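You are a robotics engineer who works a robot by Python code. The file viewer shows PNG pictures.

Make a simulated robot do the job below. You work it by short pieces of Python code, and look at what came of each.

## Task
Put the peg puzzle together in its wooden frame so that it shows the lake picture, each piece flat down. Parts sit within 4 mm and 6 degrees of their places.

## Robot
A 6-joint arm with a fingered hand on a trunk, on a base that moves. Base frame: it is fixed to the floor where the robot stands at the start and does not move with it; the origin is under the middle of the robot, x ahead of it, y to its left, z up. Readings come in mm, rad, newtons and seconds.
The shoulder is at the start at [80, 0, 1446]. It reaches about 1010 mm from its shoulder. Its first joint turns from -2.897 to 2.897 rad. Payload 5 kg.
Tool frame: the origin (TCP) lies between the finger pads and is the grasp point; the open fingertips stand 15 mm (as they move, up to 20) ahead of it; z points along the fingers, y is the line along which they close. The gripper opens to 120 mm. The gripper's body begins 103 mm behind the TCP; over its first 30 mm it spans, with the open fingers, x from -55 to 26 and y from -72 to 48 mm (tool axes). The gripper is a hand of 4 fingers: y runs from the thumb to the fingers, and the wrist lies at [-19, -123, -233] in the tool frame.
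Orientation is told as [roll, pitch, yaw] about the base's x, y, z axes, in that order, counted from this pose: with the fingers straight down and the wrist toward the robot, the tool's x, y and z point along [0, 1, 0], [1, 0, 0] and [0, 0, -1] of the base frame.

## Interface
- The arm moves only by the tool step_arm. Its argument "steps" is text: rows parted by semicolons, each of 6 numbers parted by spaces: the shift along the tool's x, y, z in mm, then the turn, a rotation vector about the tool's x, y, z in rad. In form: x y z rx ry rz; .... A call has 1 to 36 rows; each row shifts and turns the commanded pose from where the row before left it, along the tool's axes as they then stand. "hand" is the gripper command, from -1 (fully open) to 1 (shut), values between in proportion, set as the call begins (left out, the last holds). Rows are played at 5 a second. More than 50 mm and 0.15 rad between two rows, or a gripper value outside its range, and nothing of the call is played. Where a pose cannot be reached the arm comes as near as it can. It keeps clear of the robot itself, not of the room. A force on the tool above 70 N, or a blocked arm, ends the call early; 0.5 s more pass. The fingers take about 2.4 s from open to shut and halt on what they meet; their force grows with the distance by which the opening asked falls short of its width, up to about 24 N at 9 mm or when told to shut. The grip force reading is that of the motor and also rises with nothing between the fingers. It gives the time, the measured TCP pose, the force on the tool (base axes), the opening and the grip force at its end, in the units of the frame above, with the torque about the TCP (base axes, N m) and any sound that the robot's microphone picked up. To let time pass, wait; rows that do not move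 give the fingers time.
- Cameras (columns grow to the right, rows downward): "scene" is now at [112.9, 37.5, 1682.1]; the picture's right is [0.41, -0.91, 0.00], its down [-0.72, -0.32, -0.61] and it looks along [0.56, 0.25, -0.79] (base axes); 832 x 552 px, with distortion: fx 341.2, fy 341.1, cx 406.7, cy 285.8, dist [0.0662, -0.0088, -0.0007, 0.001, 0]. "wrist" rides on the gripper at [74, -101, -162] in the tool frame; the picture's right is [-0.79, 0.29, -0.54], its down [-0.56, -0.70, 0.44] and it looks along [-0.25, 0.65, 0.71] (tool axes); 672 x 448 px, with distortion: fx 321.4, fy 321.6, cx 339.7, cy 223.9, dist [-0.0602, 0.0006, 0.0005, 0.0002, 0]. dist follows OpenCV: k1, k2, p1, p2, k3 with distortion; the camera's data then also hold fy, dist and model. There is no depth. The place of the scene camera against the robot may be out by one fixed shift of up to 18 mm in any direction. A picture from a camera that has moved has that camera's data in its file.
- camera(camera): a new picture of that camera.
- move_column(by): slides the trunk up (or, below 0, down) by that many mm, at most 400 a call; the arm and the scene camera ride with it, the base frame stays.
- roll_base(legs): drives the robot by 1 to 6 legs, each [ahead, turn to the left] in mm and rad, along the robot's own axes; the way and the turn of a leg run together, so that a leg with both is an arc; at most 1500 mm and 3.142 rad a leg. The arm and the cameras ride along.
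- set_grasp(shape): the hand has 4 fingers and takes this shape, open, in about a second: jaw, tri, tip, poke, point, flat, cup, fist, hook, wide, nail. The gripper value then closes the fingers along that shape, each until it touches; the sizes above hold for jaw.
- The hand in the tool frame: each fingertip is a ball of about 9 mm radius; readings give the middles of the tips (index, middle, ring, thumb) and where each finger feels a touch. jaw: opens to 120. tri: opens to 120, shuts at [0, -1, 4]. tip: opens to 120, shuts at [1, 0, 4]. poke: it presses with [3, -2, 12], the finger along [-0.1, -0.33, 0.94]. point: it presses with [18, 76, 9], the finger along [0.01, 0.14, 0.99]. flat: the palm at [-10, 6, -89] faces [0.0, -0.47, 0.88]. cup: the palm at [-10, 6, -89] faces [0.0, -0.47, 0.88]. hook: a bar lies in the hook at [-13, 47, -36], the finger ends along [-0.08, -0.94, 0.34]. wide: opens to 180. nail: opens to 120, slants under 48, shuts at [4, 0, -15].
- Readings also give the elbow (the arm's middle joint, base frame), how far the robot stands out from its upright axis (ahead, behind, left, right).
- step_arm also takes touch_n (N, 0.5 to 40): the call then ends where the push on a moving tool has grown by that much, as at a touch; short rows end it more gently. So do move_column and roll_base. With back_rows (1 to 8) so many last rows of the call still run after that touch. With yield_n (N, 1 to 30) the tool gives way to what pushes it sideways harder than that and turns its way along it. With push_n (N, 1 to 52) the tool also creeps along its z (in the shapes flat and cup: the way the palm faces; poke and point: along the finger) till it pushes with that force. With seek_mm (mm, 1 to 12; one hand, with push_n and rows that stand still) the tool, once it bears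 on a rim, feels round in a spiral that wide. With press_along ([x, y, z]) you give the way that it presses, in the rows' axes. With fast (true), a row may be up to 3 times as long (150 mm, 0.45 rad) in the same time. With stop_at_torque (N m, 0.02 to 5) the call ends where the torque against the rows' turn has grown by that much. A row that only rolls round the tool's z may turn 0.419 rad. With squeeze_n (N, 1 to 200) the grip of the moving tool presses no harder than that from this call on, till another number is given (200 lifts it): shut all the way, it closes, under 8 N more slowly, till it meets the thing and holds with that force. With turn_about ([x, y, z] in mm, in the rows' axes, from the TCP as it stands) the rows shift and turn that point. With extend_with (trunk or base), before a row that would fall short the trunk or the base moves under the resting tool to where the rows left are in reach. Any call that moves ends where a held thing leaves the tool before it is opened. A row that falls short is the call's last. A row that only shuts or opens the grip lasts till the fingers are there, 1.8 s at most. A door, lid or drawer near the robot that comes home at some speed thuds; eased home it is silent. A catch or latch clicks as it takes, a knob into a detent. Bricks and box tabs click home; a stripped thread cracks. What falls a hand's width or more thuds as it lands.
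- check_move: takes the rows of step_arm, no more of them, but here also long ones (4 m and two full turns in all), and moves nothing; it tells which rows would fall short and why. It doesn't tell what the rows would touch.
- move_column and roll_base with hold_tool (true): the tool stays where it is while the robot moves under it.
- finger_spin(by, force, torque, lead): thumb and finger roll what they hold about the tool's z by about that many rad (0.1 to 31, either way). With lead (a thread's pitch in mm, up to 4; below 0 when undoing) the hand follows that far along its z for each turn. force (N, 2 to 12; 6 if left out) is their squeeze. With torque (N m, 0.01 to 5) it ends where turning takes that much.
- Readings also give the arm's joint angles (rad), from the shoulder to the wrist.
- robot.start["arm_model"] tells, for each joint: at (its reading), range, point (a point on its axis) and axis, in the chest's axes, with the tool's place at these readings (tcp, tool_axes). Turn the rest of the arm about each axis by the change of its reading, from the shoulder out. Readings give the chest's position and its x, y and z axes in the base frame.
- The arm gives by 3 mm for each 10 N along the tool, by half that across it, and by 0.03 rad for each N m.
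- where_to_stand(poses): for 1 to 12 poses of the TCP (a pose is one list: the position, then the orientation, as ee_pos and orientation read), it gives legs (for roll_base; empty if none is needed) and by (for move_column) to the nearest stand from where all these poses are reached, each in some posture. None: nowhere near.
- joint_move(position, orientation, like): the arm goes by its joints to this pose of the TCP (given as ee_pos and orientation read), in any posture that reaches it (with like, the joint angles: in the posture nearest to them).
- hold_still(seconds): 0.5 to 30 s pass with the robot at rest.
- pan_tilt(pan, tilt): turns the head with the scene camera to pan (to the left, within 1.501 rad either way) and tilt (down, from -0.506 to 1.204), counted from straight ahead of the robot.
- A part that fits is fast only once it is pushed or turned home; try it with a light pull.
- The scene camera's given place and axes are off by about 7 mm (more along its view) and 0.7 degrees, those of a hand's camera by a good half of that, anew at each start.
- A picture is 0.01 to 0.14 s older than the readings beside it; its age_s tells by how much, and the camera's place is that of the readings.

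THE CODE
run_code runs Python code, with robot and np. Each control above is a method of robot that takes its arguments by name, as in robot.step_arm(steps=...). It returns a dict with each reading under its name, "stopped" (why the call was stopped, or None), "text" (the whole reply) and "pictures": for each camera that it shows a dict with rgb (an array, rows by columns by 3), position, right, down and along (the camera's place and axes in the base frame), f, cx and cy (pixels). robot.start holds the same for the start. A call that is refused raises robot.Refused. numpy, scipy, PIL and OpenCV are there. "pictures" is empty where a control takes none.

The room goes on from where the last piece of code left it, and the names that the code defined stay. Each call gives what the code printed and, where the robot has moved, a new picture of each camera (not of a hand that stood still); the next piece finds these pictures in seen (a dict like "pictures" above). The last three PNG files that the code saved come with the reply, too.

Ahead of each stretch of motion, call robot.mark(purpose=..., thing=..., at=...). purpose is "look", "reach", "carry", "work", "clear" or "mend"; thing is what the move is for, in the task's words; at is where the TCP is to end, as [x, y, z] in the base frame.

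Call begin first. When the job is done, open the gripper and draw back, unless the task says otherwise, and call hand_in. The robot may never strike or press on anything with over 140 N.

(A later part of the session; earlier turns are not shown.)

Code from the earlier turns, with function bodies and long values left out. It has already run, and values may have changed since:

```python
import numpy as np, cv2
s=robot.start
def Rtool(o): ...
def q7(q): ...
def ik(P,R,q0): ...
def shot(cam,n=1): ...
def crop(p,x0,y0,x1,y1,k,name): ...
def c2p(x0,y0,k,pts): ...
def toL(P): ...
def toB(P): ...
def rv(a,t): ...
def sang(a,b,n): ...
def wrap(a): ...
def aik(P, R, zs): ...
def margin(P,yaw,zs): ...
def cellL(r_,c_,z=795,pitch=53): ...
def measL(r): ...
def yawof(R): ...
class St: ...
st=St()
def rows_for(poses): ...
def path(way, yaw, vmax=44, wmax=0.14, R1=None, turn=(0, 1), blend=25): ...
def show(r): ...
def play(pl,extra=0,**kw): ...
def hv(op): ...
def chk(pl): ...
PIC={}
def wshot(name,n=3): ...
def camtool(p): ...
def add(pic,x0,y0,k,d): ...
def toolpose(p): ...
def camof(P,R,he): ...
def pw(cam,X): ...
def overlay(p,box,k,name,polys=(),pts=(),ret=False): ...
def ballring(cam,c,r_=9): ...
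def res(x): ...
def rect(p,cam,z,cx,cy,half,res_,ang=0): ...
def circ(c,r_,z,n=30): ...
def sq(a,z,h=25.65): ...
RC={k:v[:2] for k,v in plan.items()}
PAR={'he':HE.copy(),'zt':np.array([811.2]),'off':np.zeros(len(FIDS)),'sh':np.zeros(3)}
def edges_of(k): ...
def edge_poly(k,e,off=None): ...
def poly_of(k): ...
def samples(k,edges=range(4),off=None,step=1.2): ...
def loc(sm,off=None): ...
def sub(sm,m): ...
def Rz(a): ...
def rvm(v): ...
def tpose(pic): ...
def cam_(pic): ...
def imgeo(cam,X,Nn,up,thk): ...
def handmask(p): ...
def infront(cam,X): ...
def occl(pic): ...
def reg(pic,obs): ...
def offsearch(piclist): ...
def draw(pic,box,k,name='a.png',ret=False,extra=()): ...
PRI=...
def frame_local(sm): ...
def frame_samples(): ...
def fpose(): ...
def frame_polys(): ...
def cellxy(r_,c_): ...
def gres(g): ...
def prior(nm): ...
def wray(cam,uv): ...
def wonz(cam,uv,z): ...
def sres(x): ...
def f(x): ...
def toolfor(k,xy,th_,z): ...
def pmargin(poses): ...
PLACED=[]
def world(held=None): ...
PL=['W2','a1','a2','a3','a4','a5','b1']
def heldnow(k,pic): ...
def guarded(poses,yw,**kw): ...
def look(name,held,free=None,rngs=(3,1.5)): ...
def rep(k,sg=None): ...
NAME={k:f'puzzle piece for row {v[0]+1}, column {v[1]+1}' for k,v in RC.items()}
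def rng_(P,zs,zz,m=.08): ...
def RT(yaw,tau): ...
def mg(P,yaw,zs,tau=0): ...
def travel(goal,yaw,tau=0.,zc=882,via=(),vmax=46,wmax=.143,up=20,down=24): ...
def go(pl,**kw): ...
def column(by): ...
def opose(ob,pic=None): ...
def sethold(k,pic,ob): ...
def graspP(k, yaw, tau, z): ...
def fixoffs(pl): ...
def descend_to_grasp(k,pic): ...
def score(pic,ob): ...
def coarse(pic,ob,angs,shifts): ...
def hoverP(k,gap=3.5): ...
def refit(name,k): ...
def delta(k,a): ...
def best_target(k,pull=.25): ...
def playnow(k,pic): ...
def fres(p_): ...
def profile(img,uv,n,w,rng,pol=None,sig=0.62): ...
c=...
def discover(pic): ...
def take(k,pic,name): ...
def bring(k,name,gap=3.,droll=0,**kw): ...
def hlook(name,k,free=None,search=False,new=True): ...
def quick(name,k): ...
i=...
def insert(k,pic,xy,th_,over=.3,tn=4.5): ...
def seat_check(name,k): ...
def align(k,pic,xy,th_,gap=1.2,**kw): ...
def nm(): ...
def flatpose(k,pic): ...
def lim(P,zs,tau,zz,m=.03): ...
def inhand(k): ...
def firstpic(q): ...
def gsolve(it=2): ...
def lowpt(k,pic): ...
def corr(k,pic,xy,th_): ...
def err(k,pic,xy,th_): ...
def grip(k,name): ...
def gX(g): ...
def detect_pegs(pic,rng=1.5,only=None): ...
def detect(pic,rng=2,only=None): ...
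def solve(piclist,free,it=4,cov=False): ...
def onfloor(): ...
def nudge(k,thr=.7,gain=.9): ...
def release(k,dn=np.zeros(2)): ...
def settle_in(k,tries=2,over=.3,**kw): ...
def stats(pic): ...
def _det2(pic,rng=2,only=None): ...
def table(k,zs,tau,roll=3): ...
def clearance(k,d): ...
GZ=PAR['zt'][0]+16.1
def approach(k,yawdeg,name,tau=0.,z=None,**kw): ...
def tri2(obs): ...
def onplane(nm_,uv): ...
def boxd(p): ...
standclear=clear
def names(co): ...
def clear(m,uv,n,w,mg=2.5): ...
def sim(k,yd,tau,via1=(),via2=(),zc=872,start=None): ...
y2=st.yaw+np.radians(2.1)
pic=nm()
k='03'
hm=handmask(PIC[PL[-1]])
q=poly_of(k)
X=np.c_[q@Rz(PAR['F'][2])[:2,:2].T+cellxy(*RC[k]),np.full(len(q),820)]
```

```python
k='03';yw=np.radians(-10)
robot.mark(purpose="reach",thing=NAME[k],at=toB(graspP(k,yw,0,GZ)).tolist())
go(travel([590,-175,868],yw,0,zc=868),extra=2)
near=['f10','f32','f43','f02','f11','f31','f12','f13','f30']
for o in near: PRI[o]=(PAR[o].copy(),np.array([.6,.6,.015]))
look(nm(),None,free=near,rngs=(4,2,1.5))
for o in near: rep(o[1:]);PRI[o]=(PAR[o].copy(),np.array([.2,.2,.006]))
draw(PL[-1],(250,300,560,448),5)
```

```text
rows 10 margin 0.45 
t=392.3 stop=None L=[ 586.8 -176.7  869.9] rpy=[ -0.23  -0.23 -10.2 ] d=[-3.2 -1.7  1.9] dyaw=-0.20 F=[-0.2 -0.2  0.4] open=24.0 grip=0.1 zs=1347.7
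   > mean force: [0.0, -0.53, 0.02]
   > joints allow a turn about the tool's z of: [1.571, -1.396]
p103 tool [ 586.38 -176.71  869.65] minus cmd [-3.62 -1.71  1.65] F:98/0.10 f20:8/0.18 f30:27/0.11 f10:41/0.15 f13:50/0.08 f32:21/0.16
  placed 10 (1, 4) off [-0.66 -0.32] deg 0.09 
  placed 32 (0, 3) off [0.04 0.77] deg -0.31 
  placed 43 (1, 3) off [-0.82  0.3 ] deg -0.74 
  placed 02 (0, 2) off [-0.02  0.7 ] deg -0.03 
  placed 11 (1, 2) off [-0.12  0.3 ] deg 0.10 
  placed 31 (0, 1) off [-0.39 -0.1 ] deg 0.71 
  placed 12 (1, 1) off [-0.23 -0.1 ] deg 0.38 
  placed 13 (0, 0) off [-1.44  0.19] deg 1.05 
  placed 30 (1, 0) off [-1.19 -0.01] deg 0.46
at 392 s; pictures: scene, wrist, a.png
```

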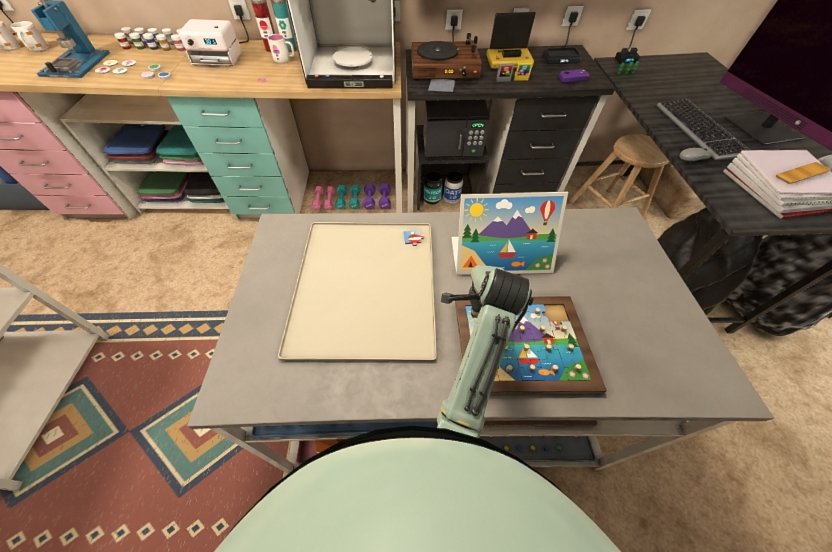

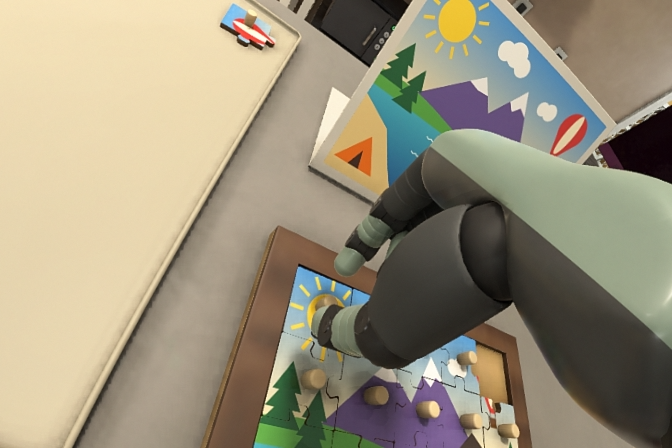

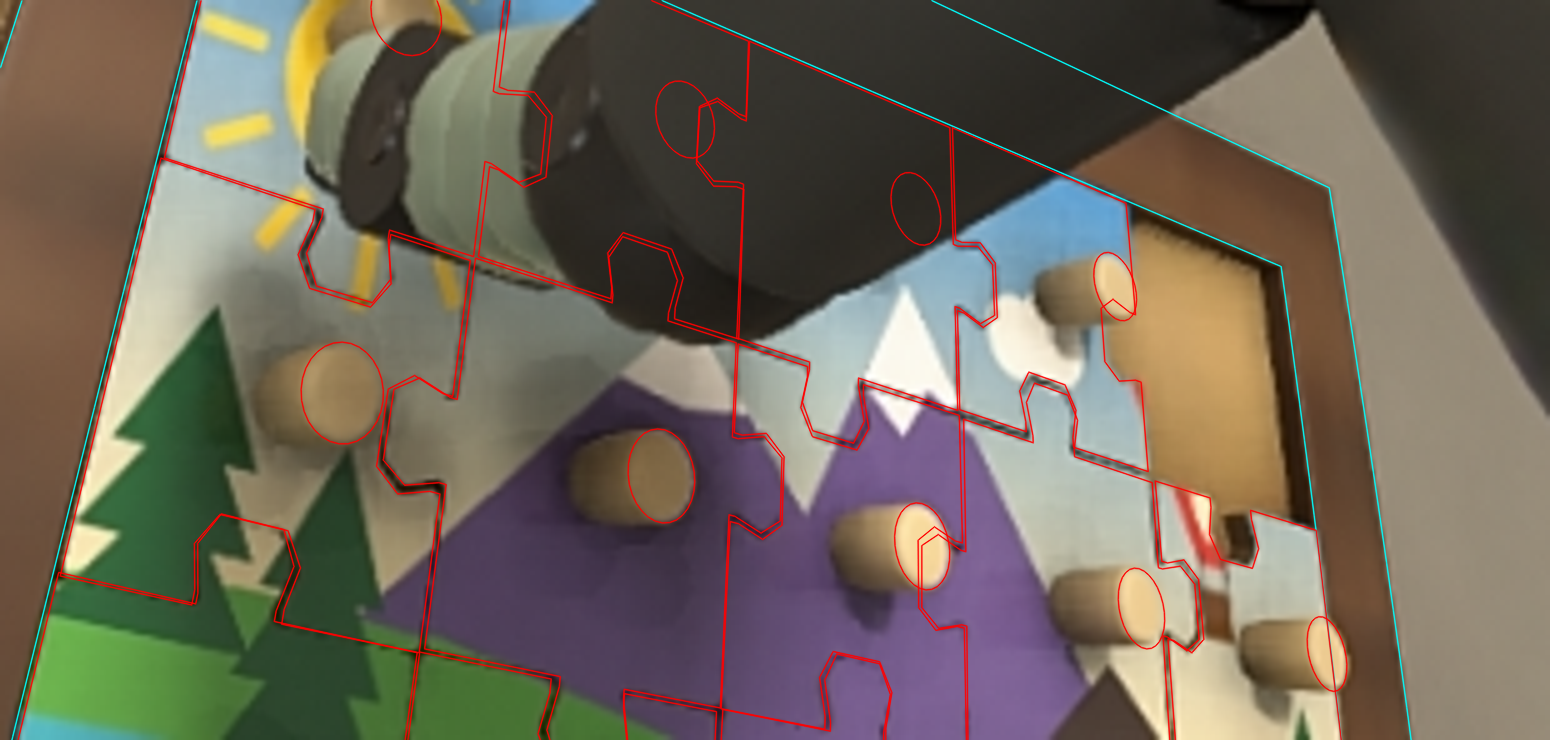

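```python
approach(k,-10,nm(),tau=0,zc=868,via=[(600,-25,868)]); take(k,PL[-1],nm())
xy,th_=best_target(k)
```

```text
rows 15 margin 0.09 
t=395.9 stop=None L=[886.9 -26.9 833.4] rpy=[ -0.17  -0.23 -10.31] d=[-3.2 -2.3  2.9] dyaw=-0.31 F=[-0.4  0.6  0.7] open=24.0 grip=0.1 zs=1347.7
   > mean force: [-0.32, 0.25, -0.37]
   > joints allow a turn about the tool's z of: [0.349, -0.349]
p104 tool [886.59 -26.86 832.29] minus cmd [-3.52 -2.27  1.76] t03:56/0.08
to go [ 2.54  0.12 -5.57]
corr [ 2.54  0.12 -5.57]
t=396.8 stop=None L=[889.5 -26.8 827.7] rpy=[ -0.17  -0.23 -10.31] d=[-3.2 -2.3  2.7] dyaw=-0.31 F=[-0.1  0.   0.2] open=24.0 grip=0.0 zs=1347.7
   > joints allow a turn about the tool's z of: [0.349, -0.349]
t=398.7 stop=None L=[889.5 -26.8 827.8] rpy=[ -0.17  -0.23 -10.31] d=[-3.2 -2.3  2.8] dyaw=-0.31 F=[-0.5 -0.2 -0.8] open=7.1 grip=8.1 zs=1347.7
   > mean force: [0.08, 0.02, 0.15]
   > touch: [[1.9, 5.4, 5.2], -, -, [0.9, -5.7, 4.2]]
   > joints allow a turn about the tool's z of: [0.349, -0.349]
p105 score 0.87 t03b:63/0.13 | moved [1.46 0.58] 1.6 deg in hand [ -0.306   1.095 -16.487   0.002   0.003   1.888] sd [0.549 0.549 0.427]
  target off [ 0.   -0.09] 0.19 deg play 0.26
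at 399 s; pictures: scene, wrist, c.png
```

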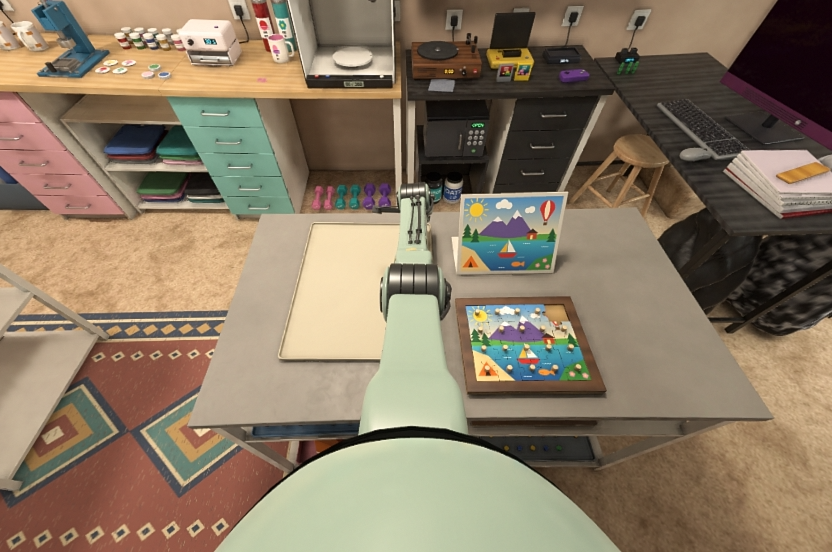

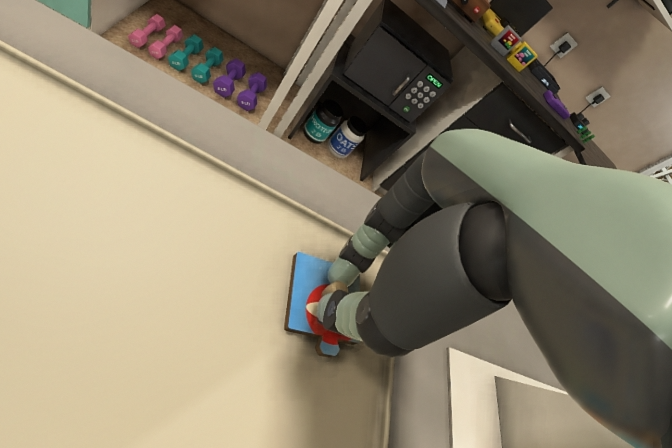

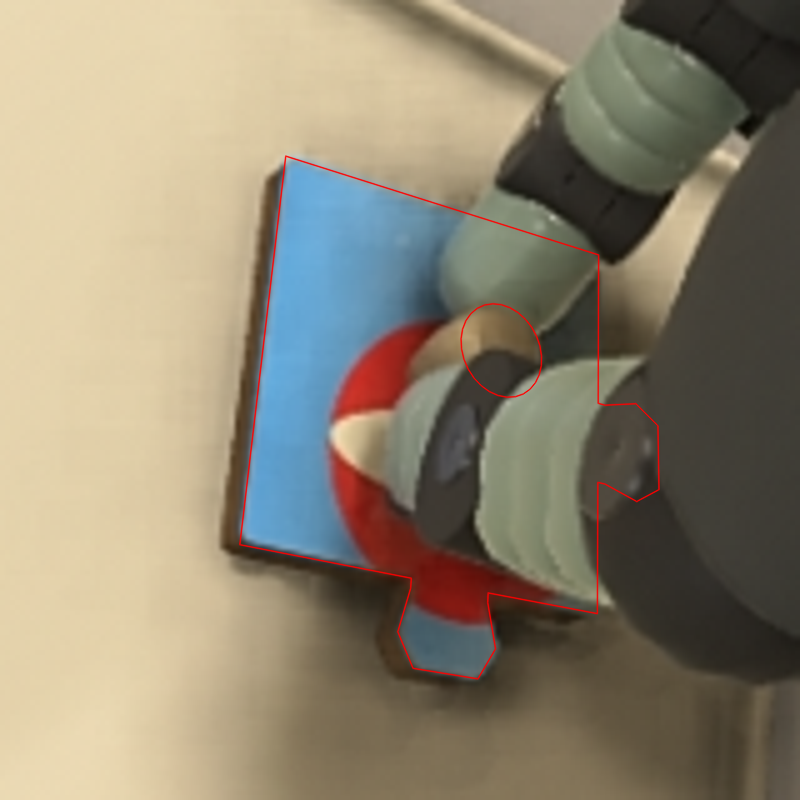

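```python
Ph,yw=hoverP(k,2.5);pl=travel(Ph,yw,0,zc=872,via=[(575,-15,874)]);print(np.degrees(yw),standclear(pl[0]),pmargin(pl[0]))
assert standclear(pl[0]).min()>20
xy,th_=bring(k,nm(),gap=2.5,zc=872,via=[(575,-15,874)]); h=settle_in(k)
```

```text
-107.72548400528933 [ 34.  84. 105.] 0.09089747869888129
rows 21 margin 0.09 
t=403.8 stop=None L=[ 593.1 -397.5  846.4] rpy=[   0.      0.   -107.84] d=[-3.1 -2.3  3.3] dyaw=-0.12 F=[-0.9  0.1 -0.3] open=7.1 grip=7.7 zs=1347.7
   > mean force: [-0.19, -0.21, -0.39]
   > touch: [[1.7, 4.7, 5.0], -, -, [2.6, -5.9, 3.4]]
   > joints allow a turn about the tool's z of: [0.698, -2.967]
  search score 0.83
p106 tool-cmd [-3.92 -1.52  2.57] F:99/0.08 f40:19/0.15 f41:13/0.11 f32:48/0.07 h03:92/0.10
  piece z 829.17 tilt [ 1.73 -0.66] to cell [-0.9  -0.14] dth -1.79 in hand change [-0.15  0.59  0.01] [-0.    1.56 -1.71] sd [0.17 0.15 0.23] [0.66 0.46 0.29]
  placed 32 (0, 3) off [0.1 0.7] deg -0.23 [0.096 0.121 0.004]
  placed 10 (1, 4) off [-0.66 -0.32] deg 0.09 [0.2   0.2   0.006]
  target off [ 0.05 -0.12] 0.14 deg play 0.27
  play now -0.60
  target off [ 0.05 -0.12] 0.14 deg play 0.27
  move [ 0.91 -0.14 -1.34] 1.93 deg
t=404.7 stop=None L=[ 593.  -396.8  844.4] rpy=[   0.      0.11 -105.95] d=[-4.1 -1.5  2.7] dyaw=-0.15 F=[ 0.3  0.1 -0.4] open=7.1 grip=7.6 zs=1347.7
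   > mean force: [-0.18, -0.11, -0.04]
   > touch: [[2.4, 4.7, 5.7], -, -, [1.7, -6.7, 4.4]]
   > joints allow a turn about the tool's z of: [0.873, -2.967]
  search score 0.89
p107 tool-cmd [-4.   -1.63  2.65] F:88/0.09 f40:19/0.14 f41:13/0.12 f32:48/0.08 h03:92/0.10
  piece z 827.90 tilt [ 1.76 -0.63] to cell [-0.09 -0.33] dth -0.05 in hand change [-0.14  0.59  0.01] [ 0.02  1.59 -0.02] sd [0.17 0.15 0.23] [0.66 0.46 0.29]
  placed 32 (0, 3) off [0.13 0.7 ] deg -0.15 [0.098 0.118 0.004]
  placed 10 (1, 4) off [-0.66 -0.32] deg 0.09 [0.2   0.2   0.006]
  target off [ 0.08 -0.14] 0.10 deg play 0.26
  play now 0.15
  move [0.13 0.09 0.  ] 0.15 deg down 7.7
t=406.9 stop=None L=[ 593.4 -396.4  838.5] rpy=[   0.      0.11 -105.95] d=[-3.9 -1.2  4.8] dyaw=-0.31 F=[-0.9 -0.4 -0.2] open=5.9 grip=8.1 zs=1347.7
   > mean force: [0.48, 0.42, 0.08]
   > touch: [[2.1, 4.9, 4.8], -, -, [3.2, -6.3, 4.0]]
   > joints allow a turn about the tool's z of: [0.873, -2.793]
p108 tool-cmd [-4.19 -1.65  3.22] F:97/0.11 f40:19/0.15 f41:13/0.11 f32:27/0.16 h03:91/0.13
  piece z 820.43 tilt [ 0.21 -0.15] to cell [ 0.06 -0.03] dth -0.76 in hand change [-0.42  0.72 -0.01] [-0.05 -0.09 -0.72] sd [0.25 0.24 0.24] [0.96 0.77 0.59]
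  placed 32 (0, 3) off [0.29 0.89] deg 0.00 [0.093 0.153 0.004]
  placed 10 (1, 4) off [-0.66 -0.32] deg 0.09 [0.2   0.2   0.006]
ABOVE SEAT 0.25
at 407 s; pictures: scene, wrist, a.png
```

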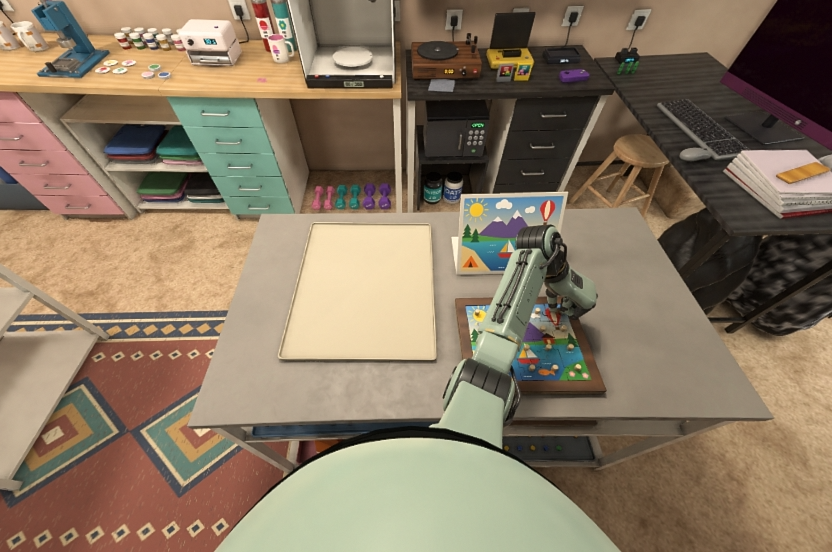

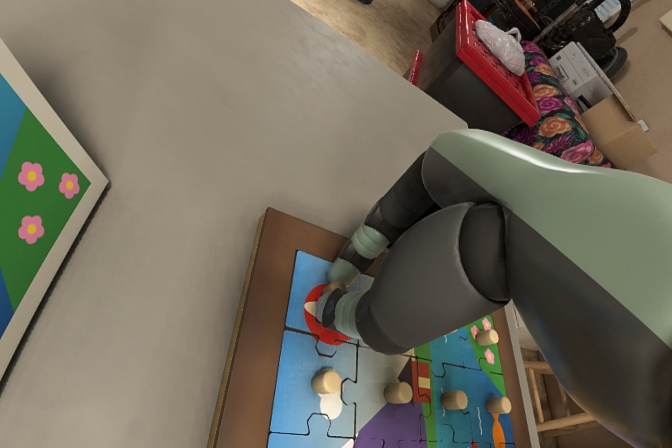

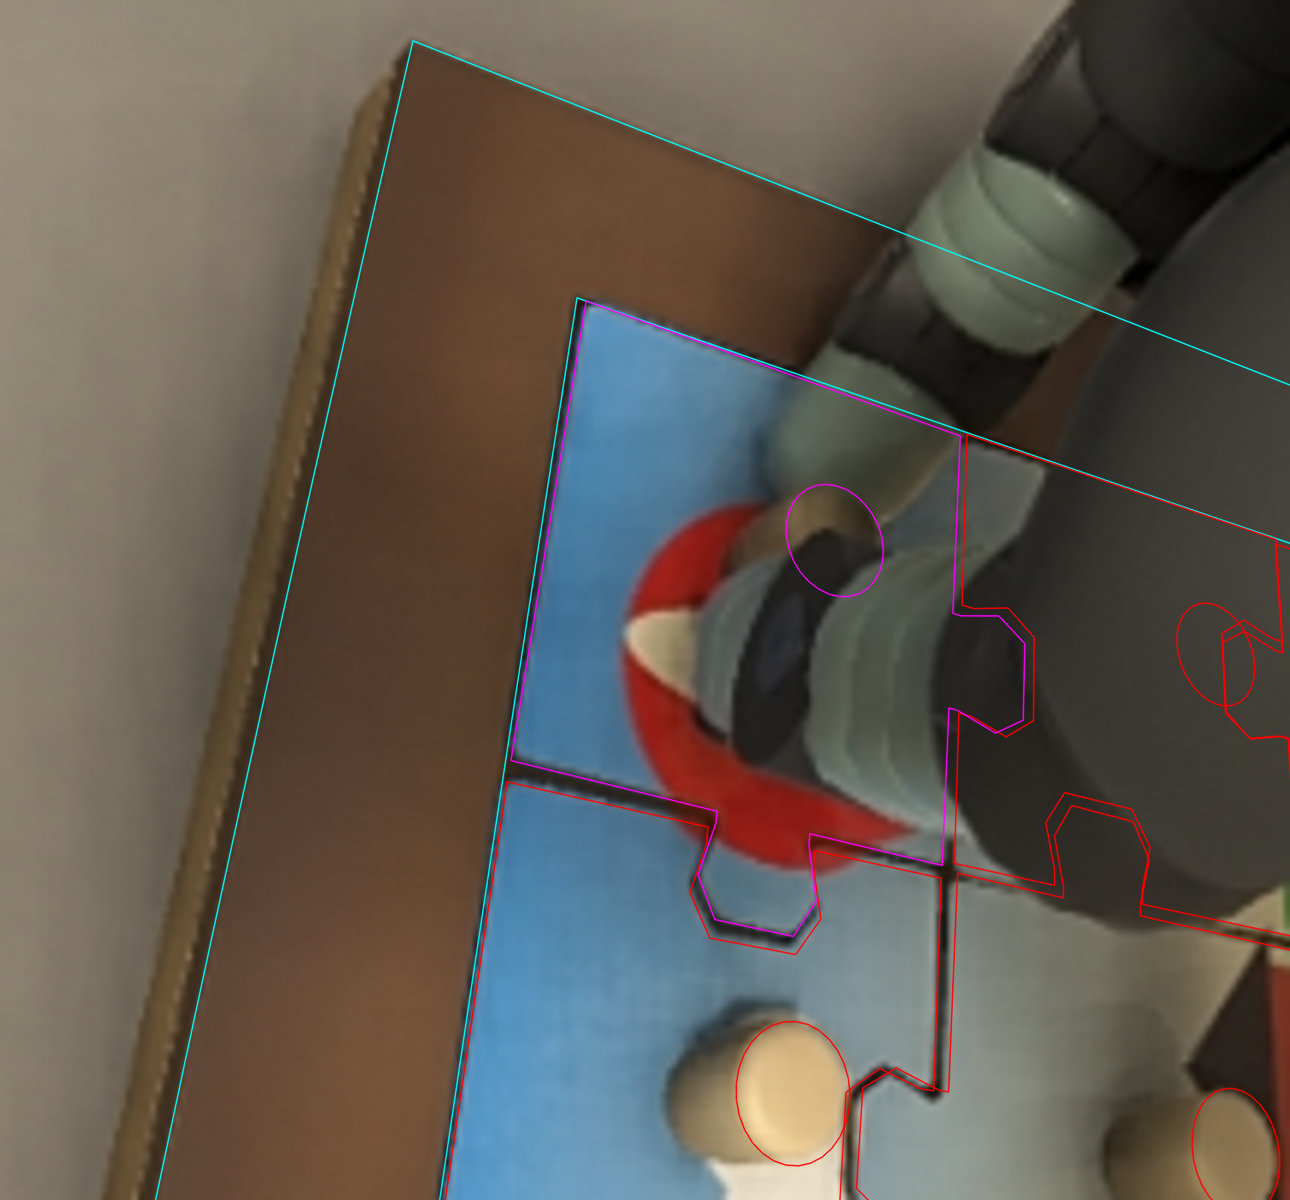

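```python
release(k); sg=gsolve()
hm=handmask(PIC[PL[-1]]);X=np.array([np.r_[cellxy(r_,c_)+[a_,b_],820] for r_ in range(4) for c_ in range(5) for a_ in (-25,25) for b_ in (-25,25)])
out=[]
for x in (420,470,520,570):
  for y in (-150,-100,-50,0,50):
    for z in (920,960,1000):
      for yd in (-106,-90,-75,-60,-45,-30,-15,0):
        P=np.array([x,y,z],float);cam=camof(P,RT(np.radians(yd),0),PAR['he']);uv=pw(cam,X).round().astype(int)
        ins=infront(cam,X)&(uv[:,0]>2)&(uv[:,0]<670)&(uv[:,1]>2)&(uv[:,1]<446);vis=ins&(hm[np.clip(uv[:,1],0,447),np.clip(uv[:,0],0,671)]==0)
        out.append((vis.mean().round(2),x,y,z,yd))
for yd in (-106,-90,-75,-60,-45,-30,-15,0): print(sorted([o for o in out if o[4]==yd],reverse=True)[:3])
```

```text
t=408.7 stop=None L=[ 593.5 -396.5  838.4] rpy=[   0.      0.11 -105.95] d=[-3.8 -1.2  4.7] dyaw=-0.31 F=[-0.3 -0.9 -0.3] open=26.8 grip=0.2 zs=1347.7
   > mean force: [0.22, -0.09, -0.07]
   > joints allow a turn about the tool's z of: [0.873, -2.793]
p109 F:98/0.09 f40:19/0.09 f41:13/0.06 f32:27/0.12 f03:41/0.09
  placed 03 (0, 4) off [ 0.19 -0.09] deg -1.13 [0.117 0.164 0.006]
  placed 32 (0, 3) off [0.35 1.  ] deg 0.20 
  placed 10 (1, 4) off [-0.66 -0.32] deg 0.09 
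he [-0.287 -1.293  1.883] [-0.052  0.348  0.391] zt [811.02] F [ 516.121 -293.313    0.008] [104.321 130.31   24.546] [819.897 820.178]
 placed: (3, 0):(-0.39,0.41,-0.34) (3, 1):(-0.13,0.18,0.19) (3, 2):(0.44,-0.04,-0.34) (3, 3):(-0.06,0.20,0.21) (3, 4):(0.34,-0.10,1.05) (2, 0):(-0.35,0.06,0.07) (2, 1):(-0.06,0.29,0.28) (2, 2):(0.42,0.03,-0.20) (2, 3):(0.02,0.51,-0.40) (2, 4):(-0.01,0.12,0.57) (1, 0):(-1.15,-0.02,0.38) (1, 1):(-0.18,-0.20,0.38) (1, 2):(-0.09,-0.09,0.10) (1, 3):(-0.23,0.67,-0.74) (1, 4):(-0.64,-0.29,0.09) (0, 0):(-1.50,0.20,1.10) (0, 1):(-0.40,-0.04,0.73) (0, 2):(-0.02,0.75,-0.03) (0, 3):(0.42,1.22,0.39) (0, 4):(0.24,0.02,-1.25)
[(np.float64(1.0), 520, 50, 1000, -106), (np.float64(1.0), 520, 50, 960, -106), (np.float64(1.0), 520, 50, 920, -106)]
[(np.float64(1.0), 470, 50, 1000, -90), (np.float64(1.0), 470, 50, 960, -90), (np.float64(1.0), 470, 0, 1000, -90)]
[(np.float64(1.0), 420, -100, 1000, -75), (np.float64(1.0), 420, -150, 1000, -75), (np.float64(0.99), 420, -50, 1000, -75)]
[(np.float64(0.86), 420, -150, 1000, -60), (np.float64(0.85), 420, -150, 960, -60), (np.float64(0.79), 420, -100, 1000, -60)]
[(np.float64(0.71), 420, -150, 1000, -45), (np.float64(0.61), 420, -150, 960, -45), (np.float64(0.57), 420, -150, 920, -45)]
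[(np.float64(0.64), 570, 50, 960, -30), (np.float64(0.59), 570, 50, 1000, -30), (np.float64(0.59), 570, 0, 920, -30)]
[(np.float64(0.71), 520, 50, 1000, -15), (np.float64(0.71), 520, 50, 960, -15), (np.float64(0.7), 520, 50, 920, -15)]
[(np.float64(0.72), 420, 50, 1000, 0), (np.float64(0.71), 420, 50, 960, 0), (np.float64(0.65), 420, 0, 1000, 0)]
at 409 s; pictures: scene, wrist, b.png
```

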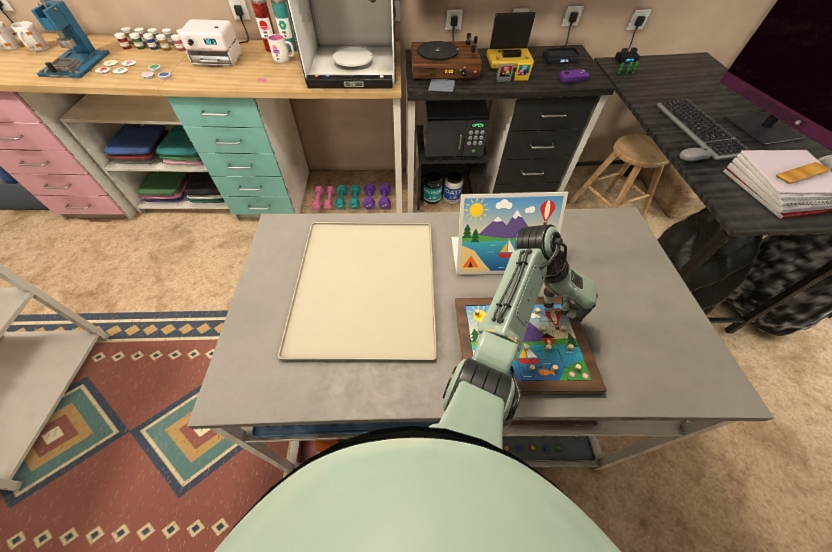

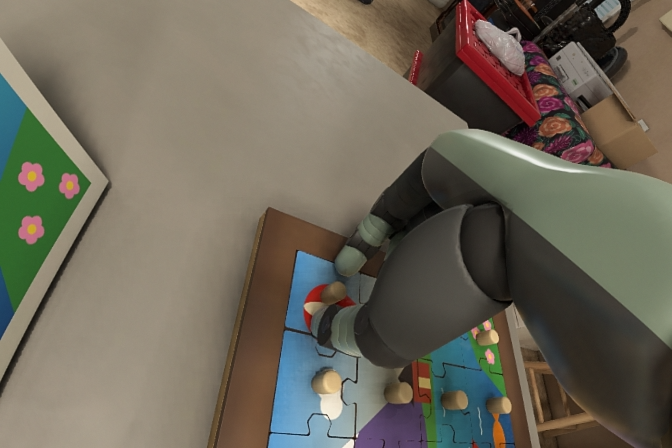

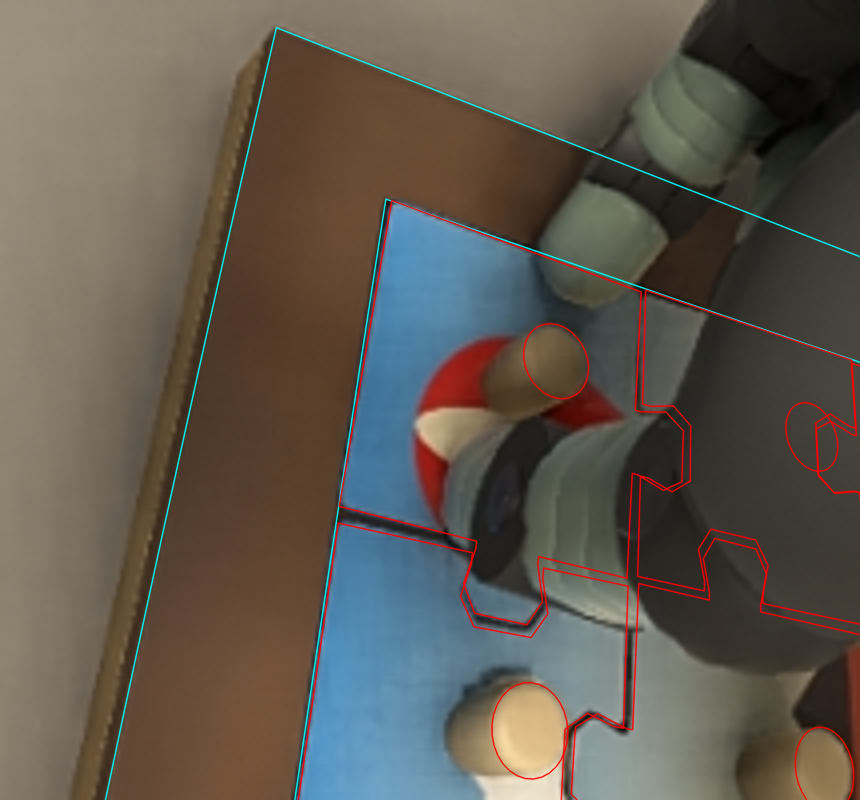

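```python
goal=np.array([455,-60,965.])
robot.mark(purpose="clear",thing="peg puzzle",at=toB(goal).tolist())
pl=travel(goal,st.yaw,0,zc=900);print(standclear(pl[0]),pmargin(pl[0]),[p[0].round() for p in pl[0][:5]])
c=robot.check_move(steps=rows_for(pl[0]));print(c['text'][:200]);assert c['text'].startswith('every row is in reach')
i=next(j for j,p in enumerate(pl[0]) if p[0][2]>st.P[2]+16)+1
play((pl[0][:i],st.yaw,st.tilt));play((pl[0][i:],pl[1],pl[2]),extra=3,hand=-1)
allf=['f'+q for q in PLACED]
look(nm(),None,rngs=(4,2,1.5))
draw(PL[-1],(150,120,520,448),4)
s=shot('scene',3);crop(s,430,180,630,410,6,'b.png')
```

```text
[ 80.  87. 179.] -0.4471232343319378 [array([ 597., -395.,  845.]), array([ 597., -393.,  868.]), array([ 589., -375.,  895.]), array([ 573., -338.,  911.]), array([ 556., -298.,  919.])]
would fall short: row 6, 7, 8, 9, 10, 11, 12, 13 (row 6: joint 5 at its end (1 is at the shoulder); short by 31.0 mm and 0.0 rad; no clear posture reaches the last pose from here; it does with the bas
Traceback (most recent call last):
  File "code113", line 4, in <module>
    c=robot.check_move(steps=rows_for(pl[0]));print(c['text'][:200]);assert c['text'].startswith('every row is in reach')
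                                                                            ~~~~~~~~~~~~~~~~~~~~^^^^^^^^^^^^^^^^^^^^^^^^^
AssertionError
at 409 s; pictures: scene, wrist
```

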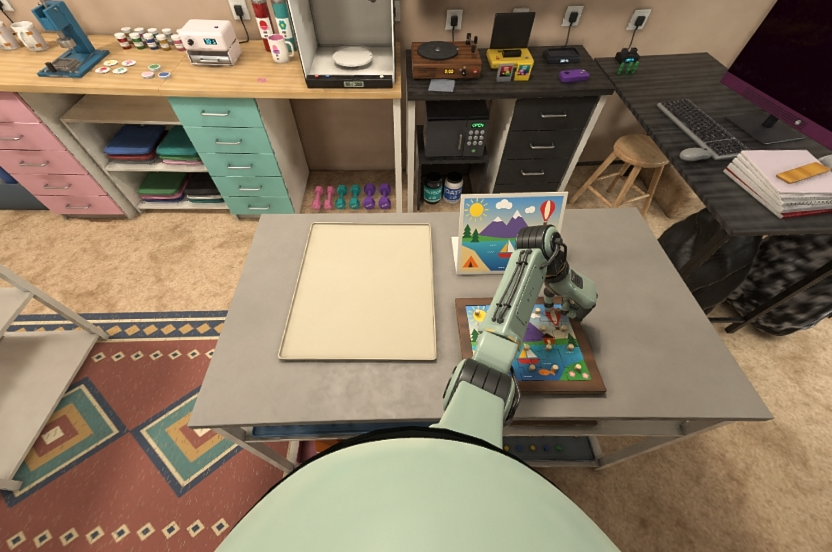

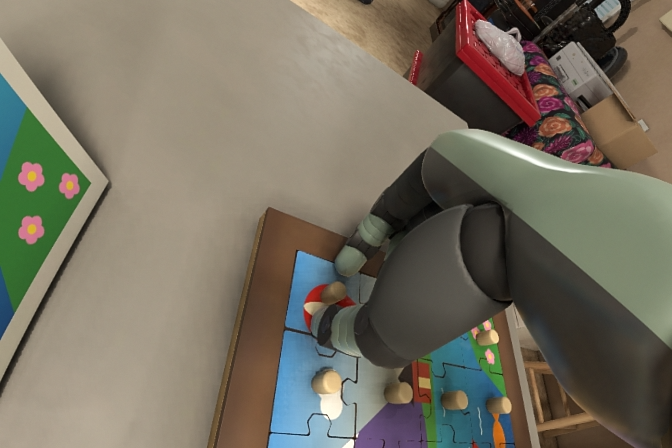

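```python
out=[]
for x in (460,500,540,580):
  for y in (-80,-30,20):
    for z in (900,930,960):
      for yd in (-106,-90,-75):
        for td in (0,15,30):
          P=np.array([x,y,z],float);R=RT(np.radians(yd),np.radians(td));cam=camof(P,R,PAR['he']);uv=pw(cam,X).round().astype(int)
          ins=infront(cam,X)&(uv[:,0]>2)&(uv[:,0]<670)&(uv[:,1]>2)&(uv[:,1]<446);vis=ins&(hm[np.clip(uv[:,1],0,447),np.clip(uv[:,0],0,671)]==0)
          if vis.mean()>.8:
              m_=mg(P,np.radians(yd),st.zs,np.radians(td))
              if m_>.1: out.append((float(vis.mean().round(2)),round(float(m_),2),x,y,z,yd,td))
for o in sorted(out,reverse=True)[:25]: print(o)
```

```text
(0.89, 0.19, 460, -30, 900, -90, 30)
(0.84, 0.12, 460, -30, 930, -90, 30)
(0.81, 0.19, 460, -80, 900, -90, 30)
at 409 s; pictures: none, as the robot has not moved
```

```python
goal=np.array([470,-15,920.])
robot.mark(purpose="clear",thing="peg puzzle",at=toB(goal).tolist())
pl=travel(goal,np.radians(-90),np.radians(30),zc=890);print(standclear(pl[0]),pmargin(pl[0]),[p[0].round() for p in pl[0][:5]])
c=robot.check_move(steps=rows_for(pl[0]));print(c['text'][:200]);assert c['text'].startswith('every row is in reach')
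i=next(j for j,p in enumerate(pl[0]) if p[0][2]>st.P[2]+16)+1
play((pl[0][:i],st.yaw,st.tilt));play((pl[0][i:],pl[1],pl[2]),extra=3,hand=-1)
s=shot('scene',3);crop(s,430,180,630,410,5,'b.png')
w=shot('wrist',3);crop(w,200,0,560,448,3,'a.png')
```

```text
[ 80.  86. 179.] 0.12056098108686752 [array([ 597., -395.,  845.]), array([ 597., -393.,  866.]), array([ 589., -370.,  886.]), array([ 576., -332.,  895.]), array([ 562., -291.,  898.])]
every row is in reach
fingertips at the last pose, as now bent (base frame): [[915.0, 558.0, 919.0], [963.0, 545.0, 966.0], [986.0, 550.0, 964.0], [930.0, 516.0, 920.0]]
t=409.6 stop=None L=[ 592.7 -393.7  870.3] rpy=[   1.09   -0.17 -105.21] d=[-3.8 -0.8  4.1] dyaw=0.44 F=[ 0.3 -0.1  0.5] open=26.8 grip=0.1 zs=1347.7
   > joints allow a turn about the tool's z of: [1.047, -2.967]
t=412.9 stop=None L=[467.7 -16.4 923. ] rpy=[ 29.74   0.23 -90.31] d=[-2.3 -1.4  3. ] dyaw=-0.31 F=[-0.  -0.4  0.4] open=112.6 grip=0.2 zs=1347.7
   > mean force: [0.05, -0.37, -0.12]
   > joints allow a turn about the tool's z of: [0.175, -0.349]
at 416 s; pictures: scene, wrist, b.png, a.png
```

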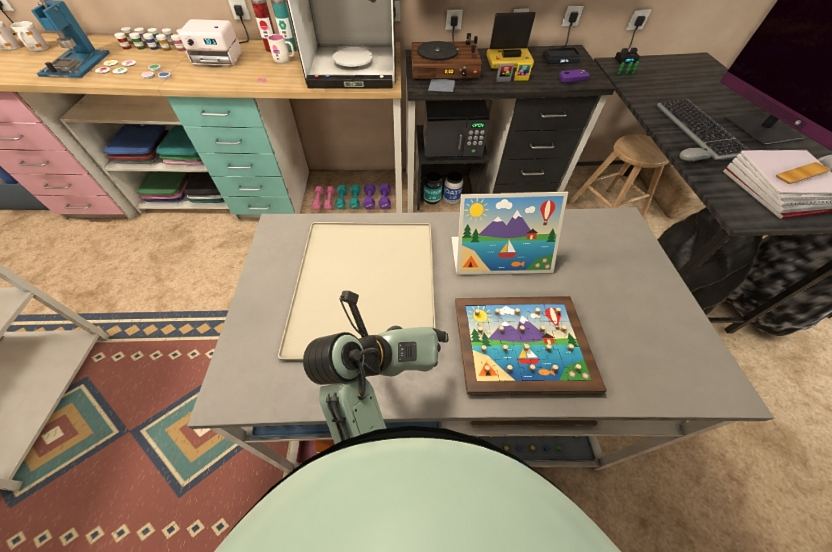

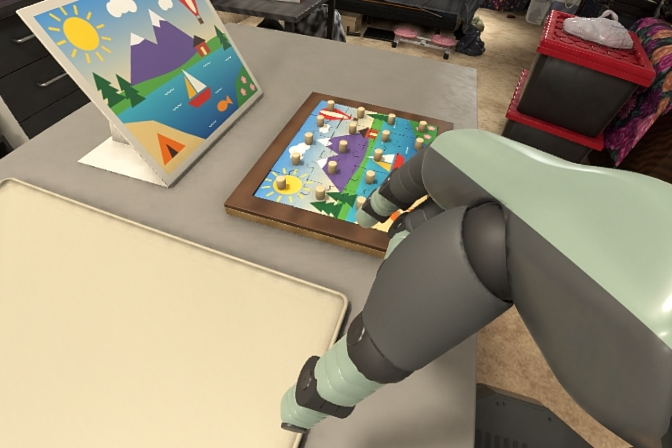

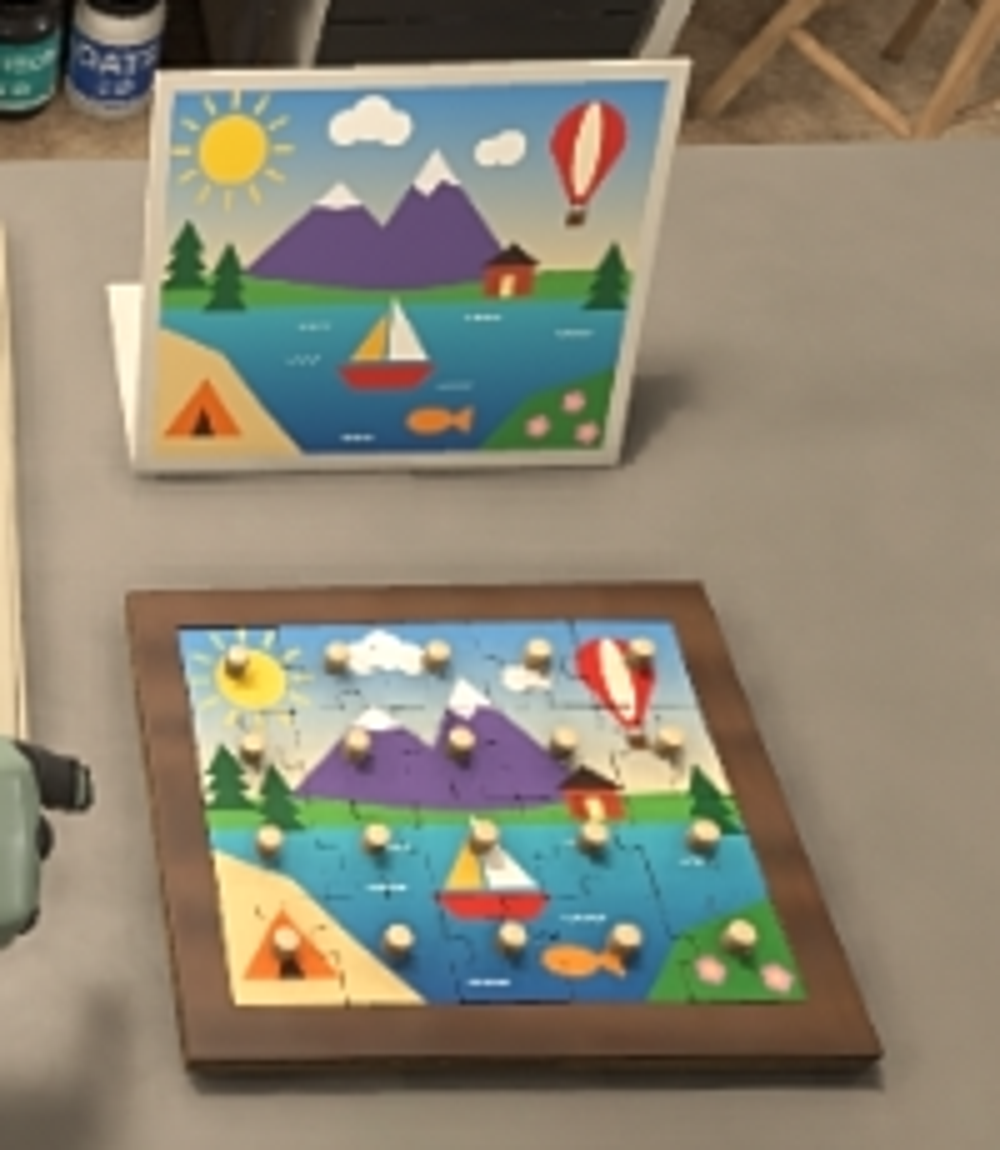

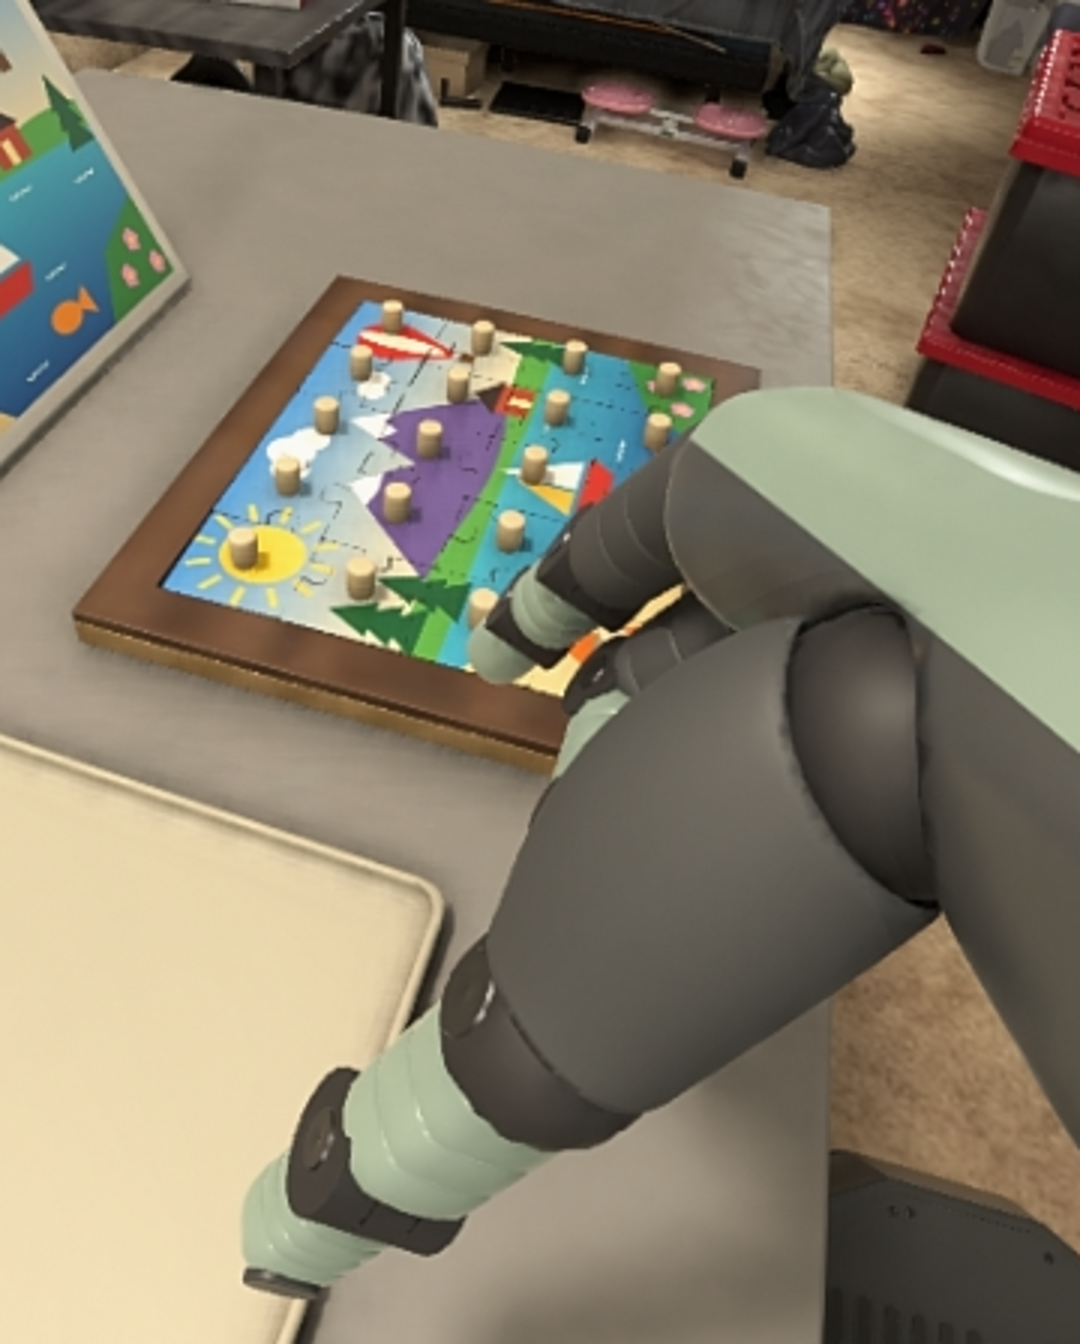

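Request:
hand_in()

```text
Handed in.
```

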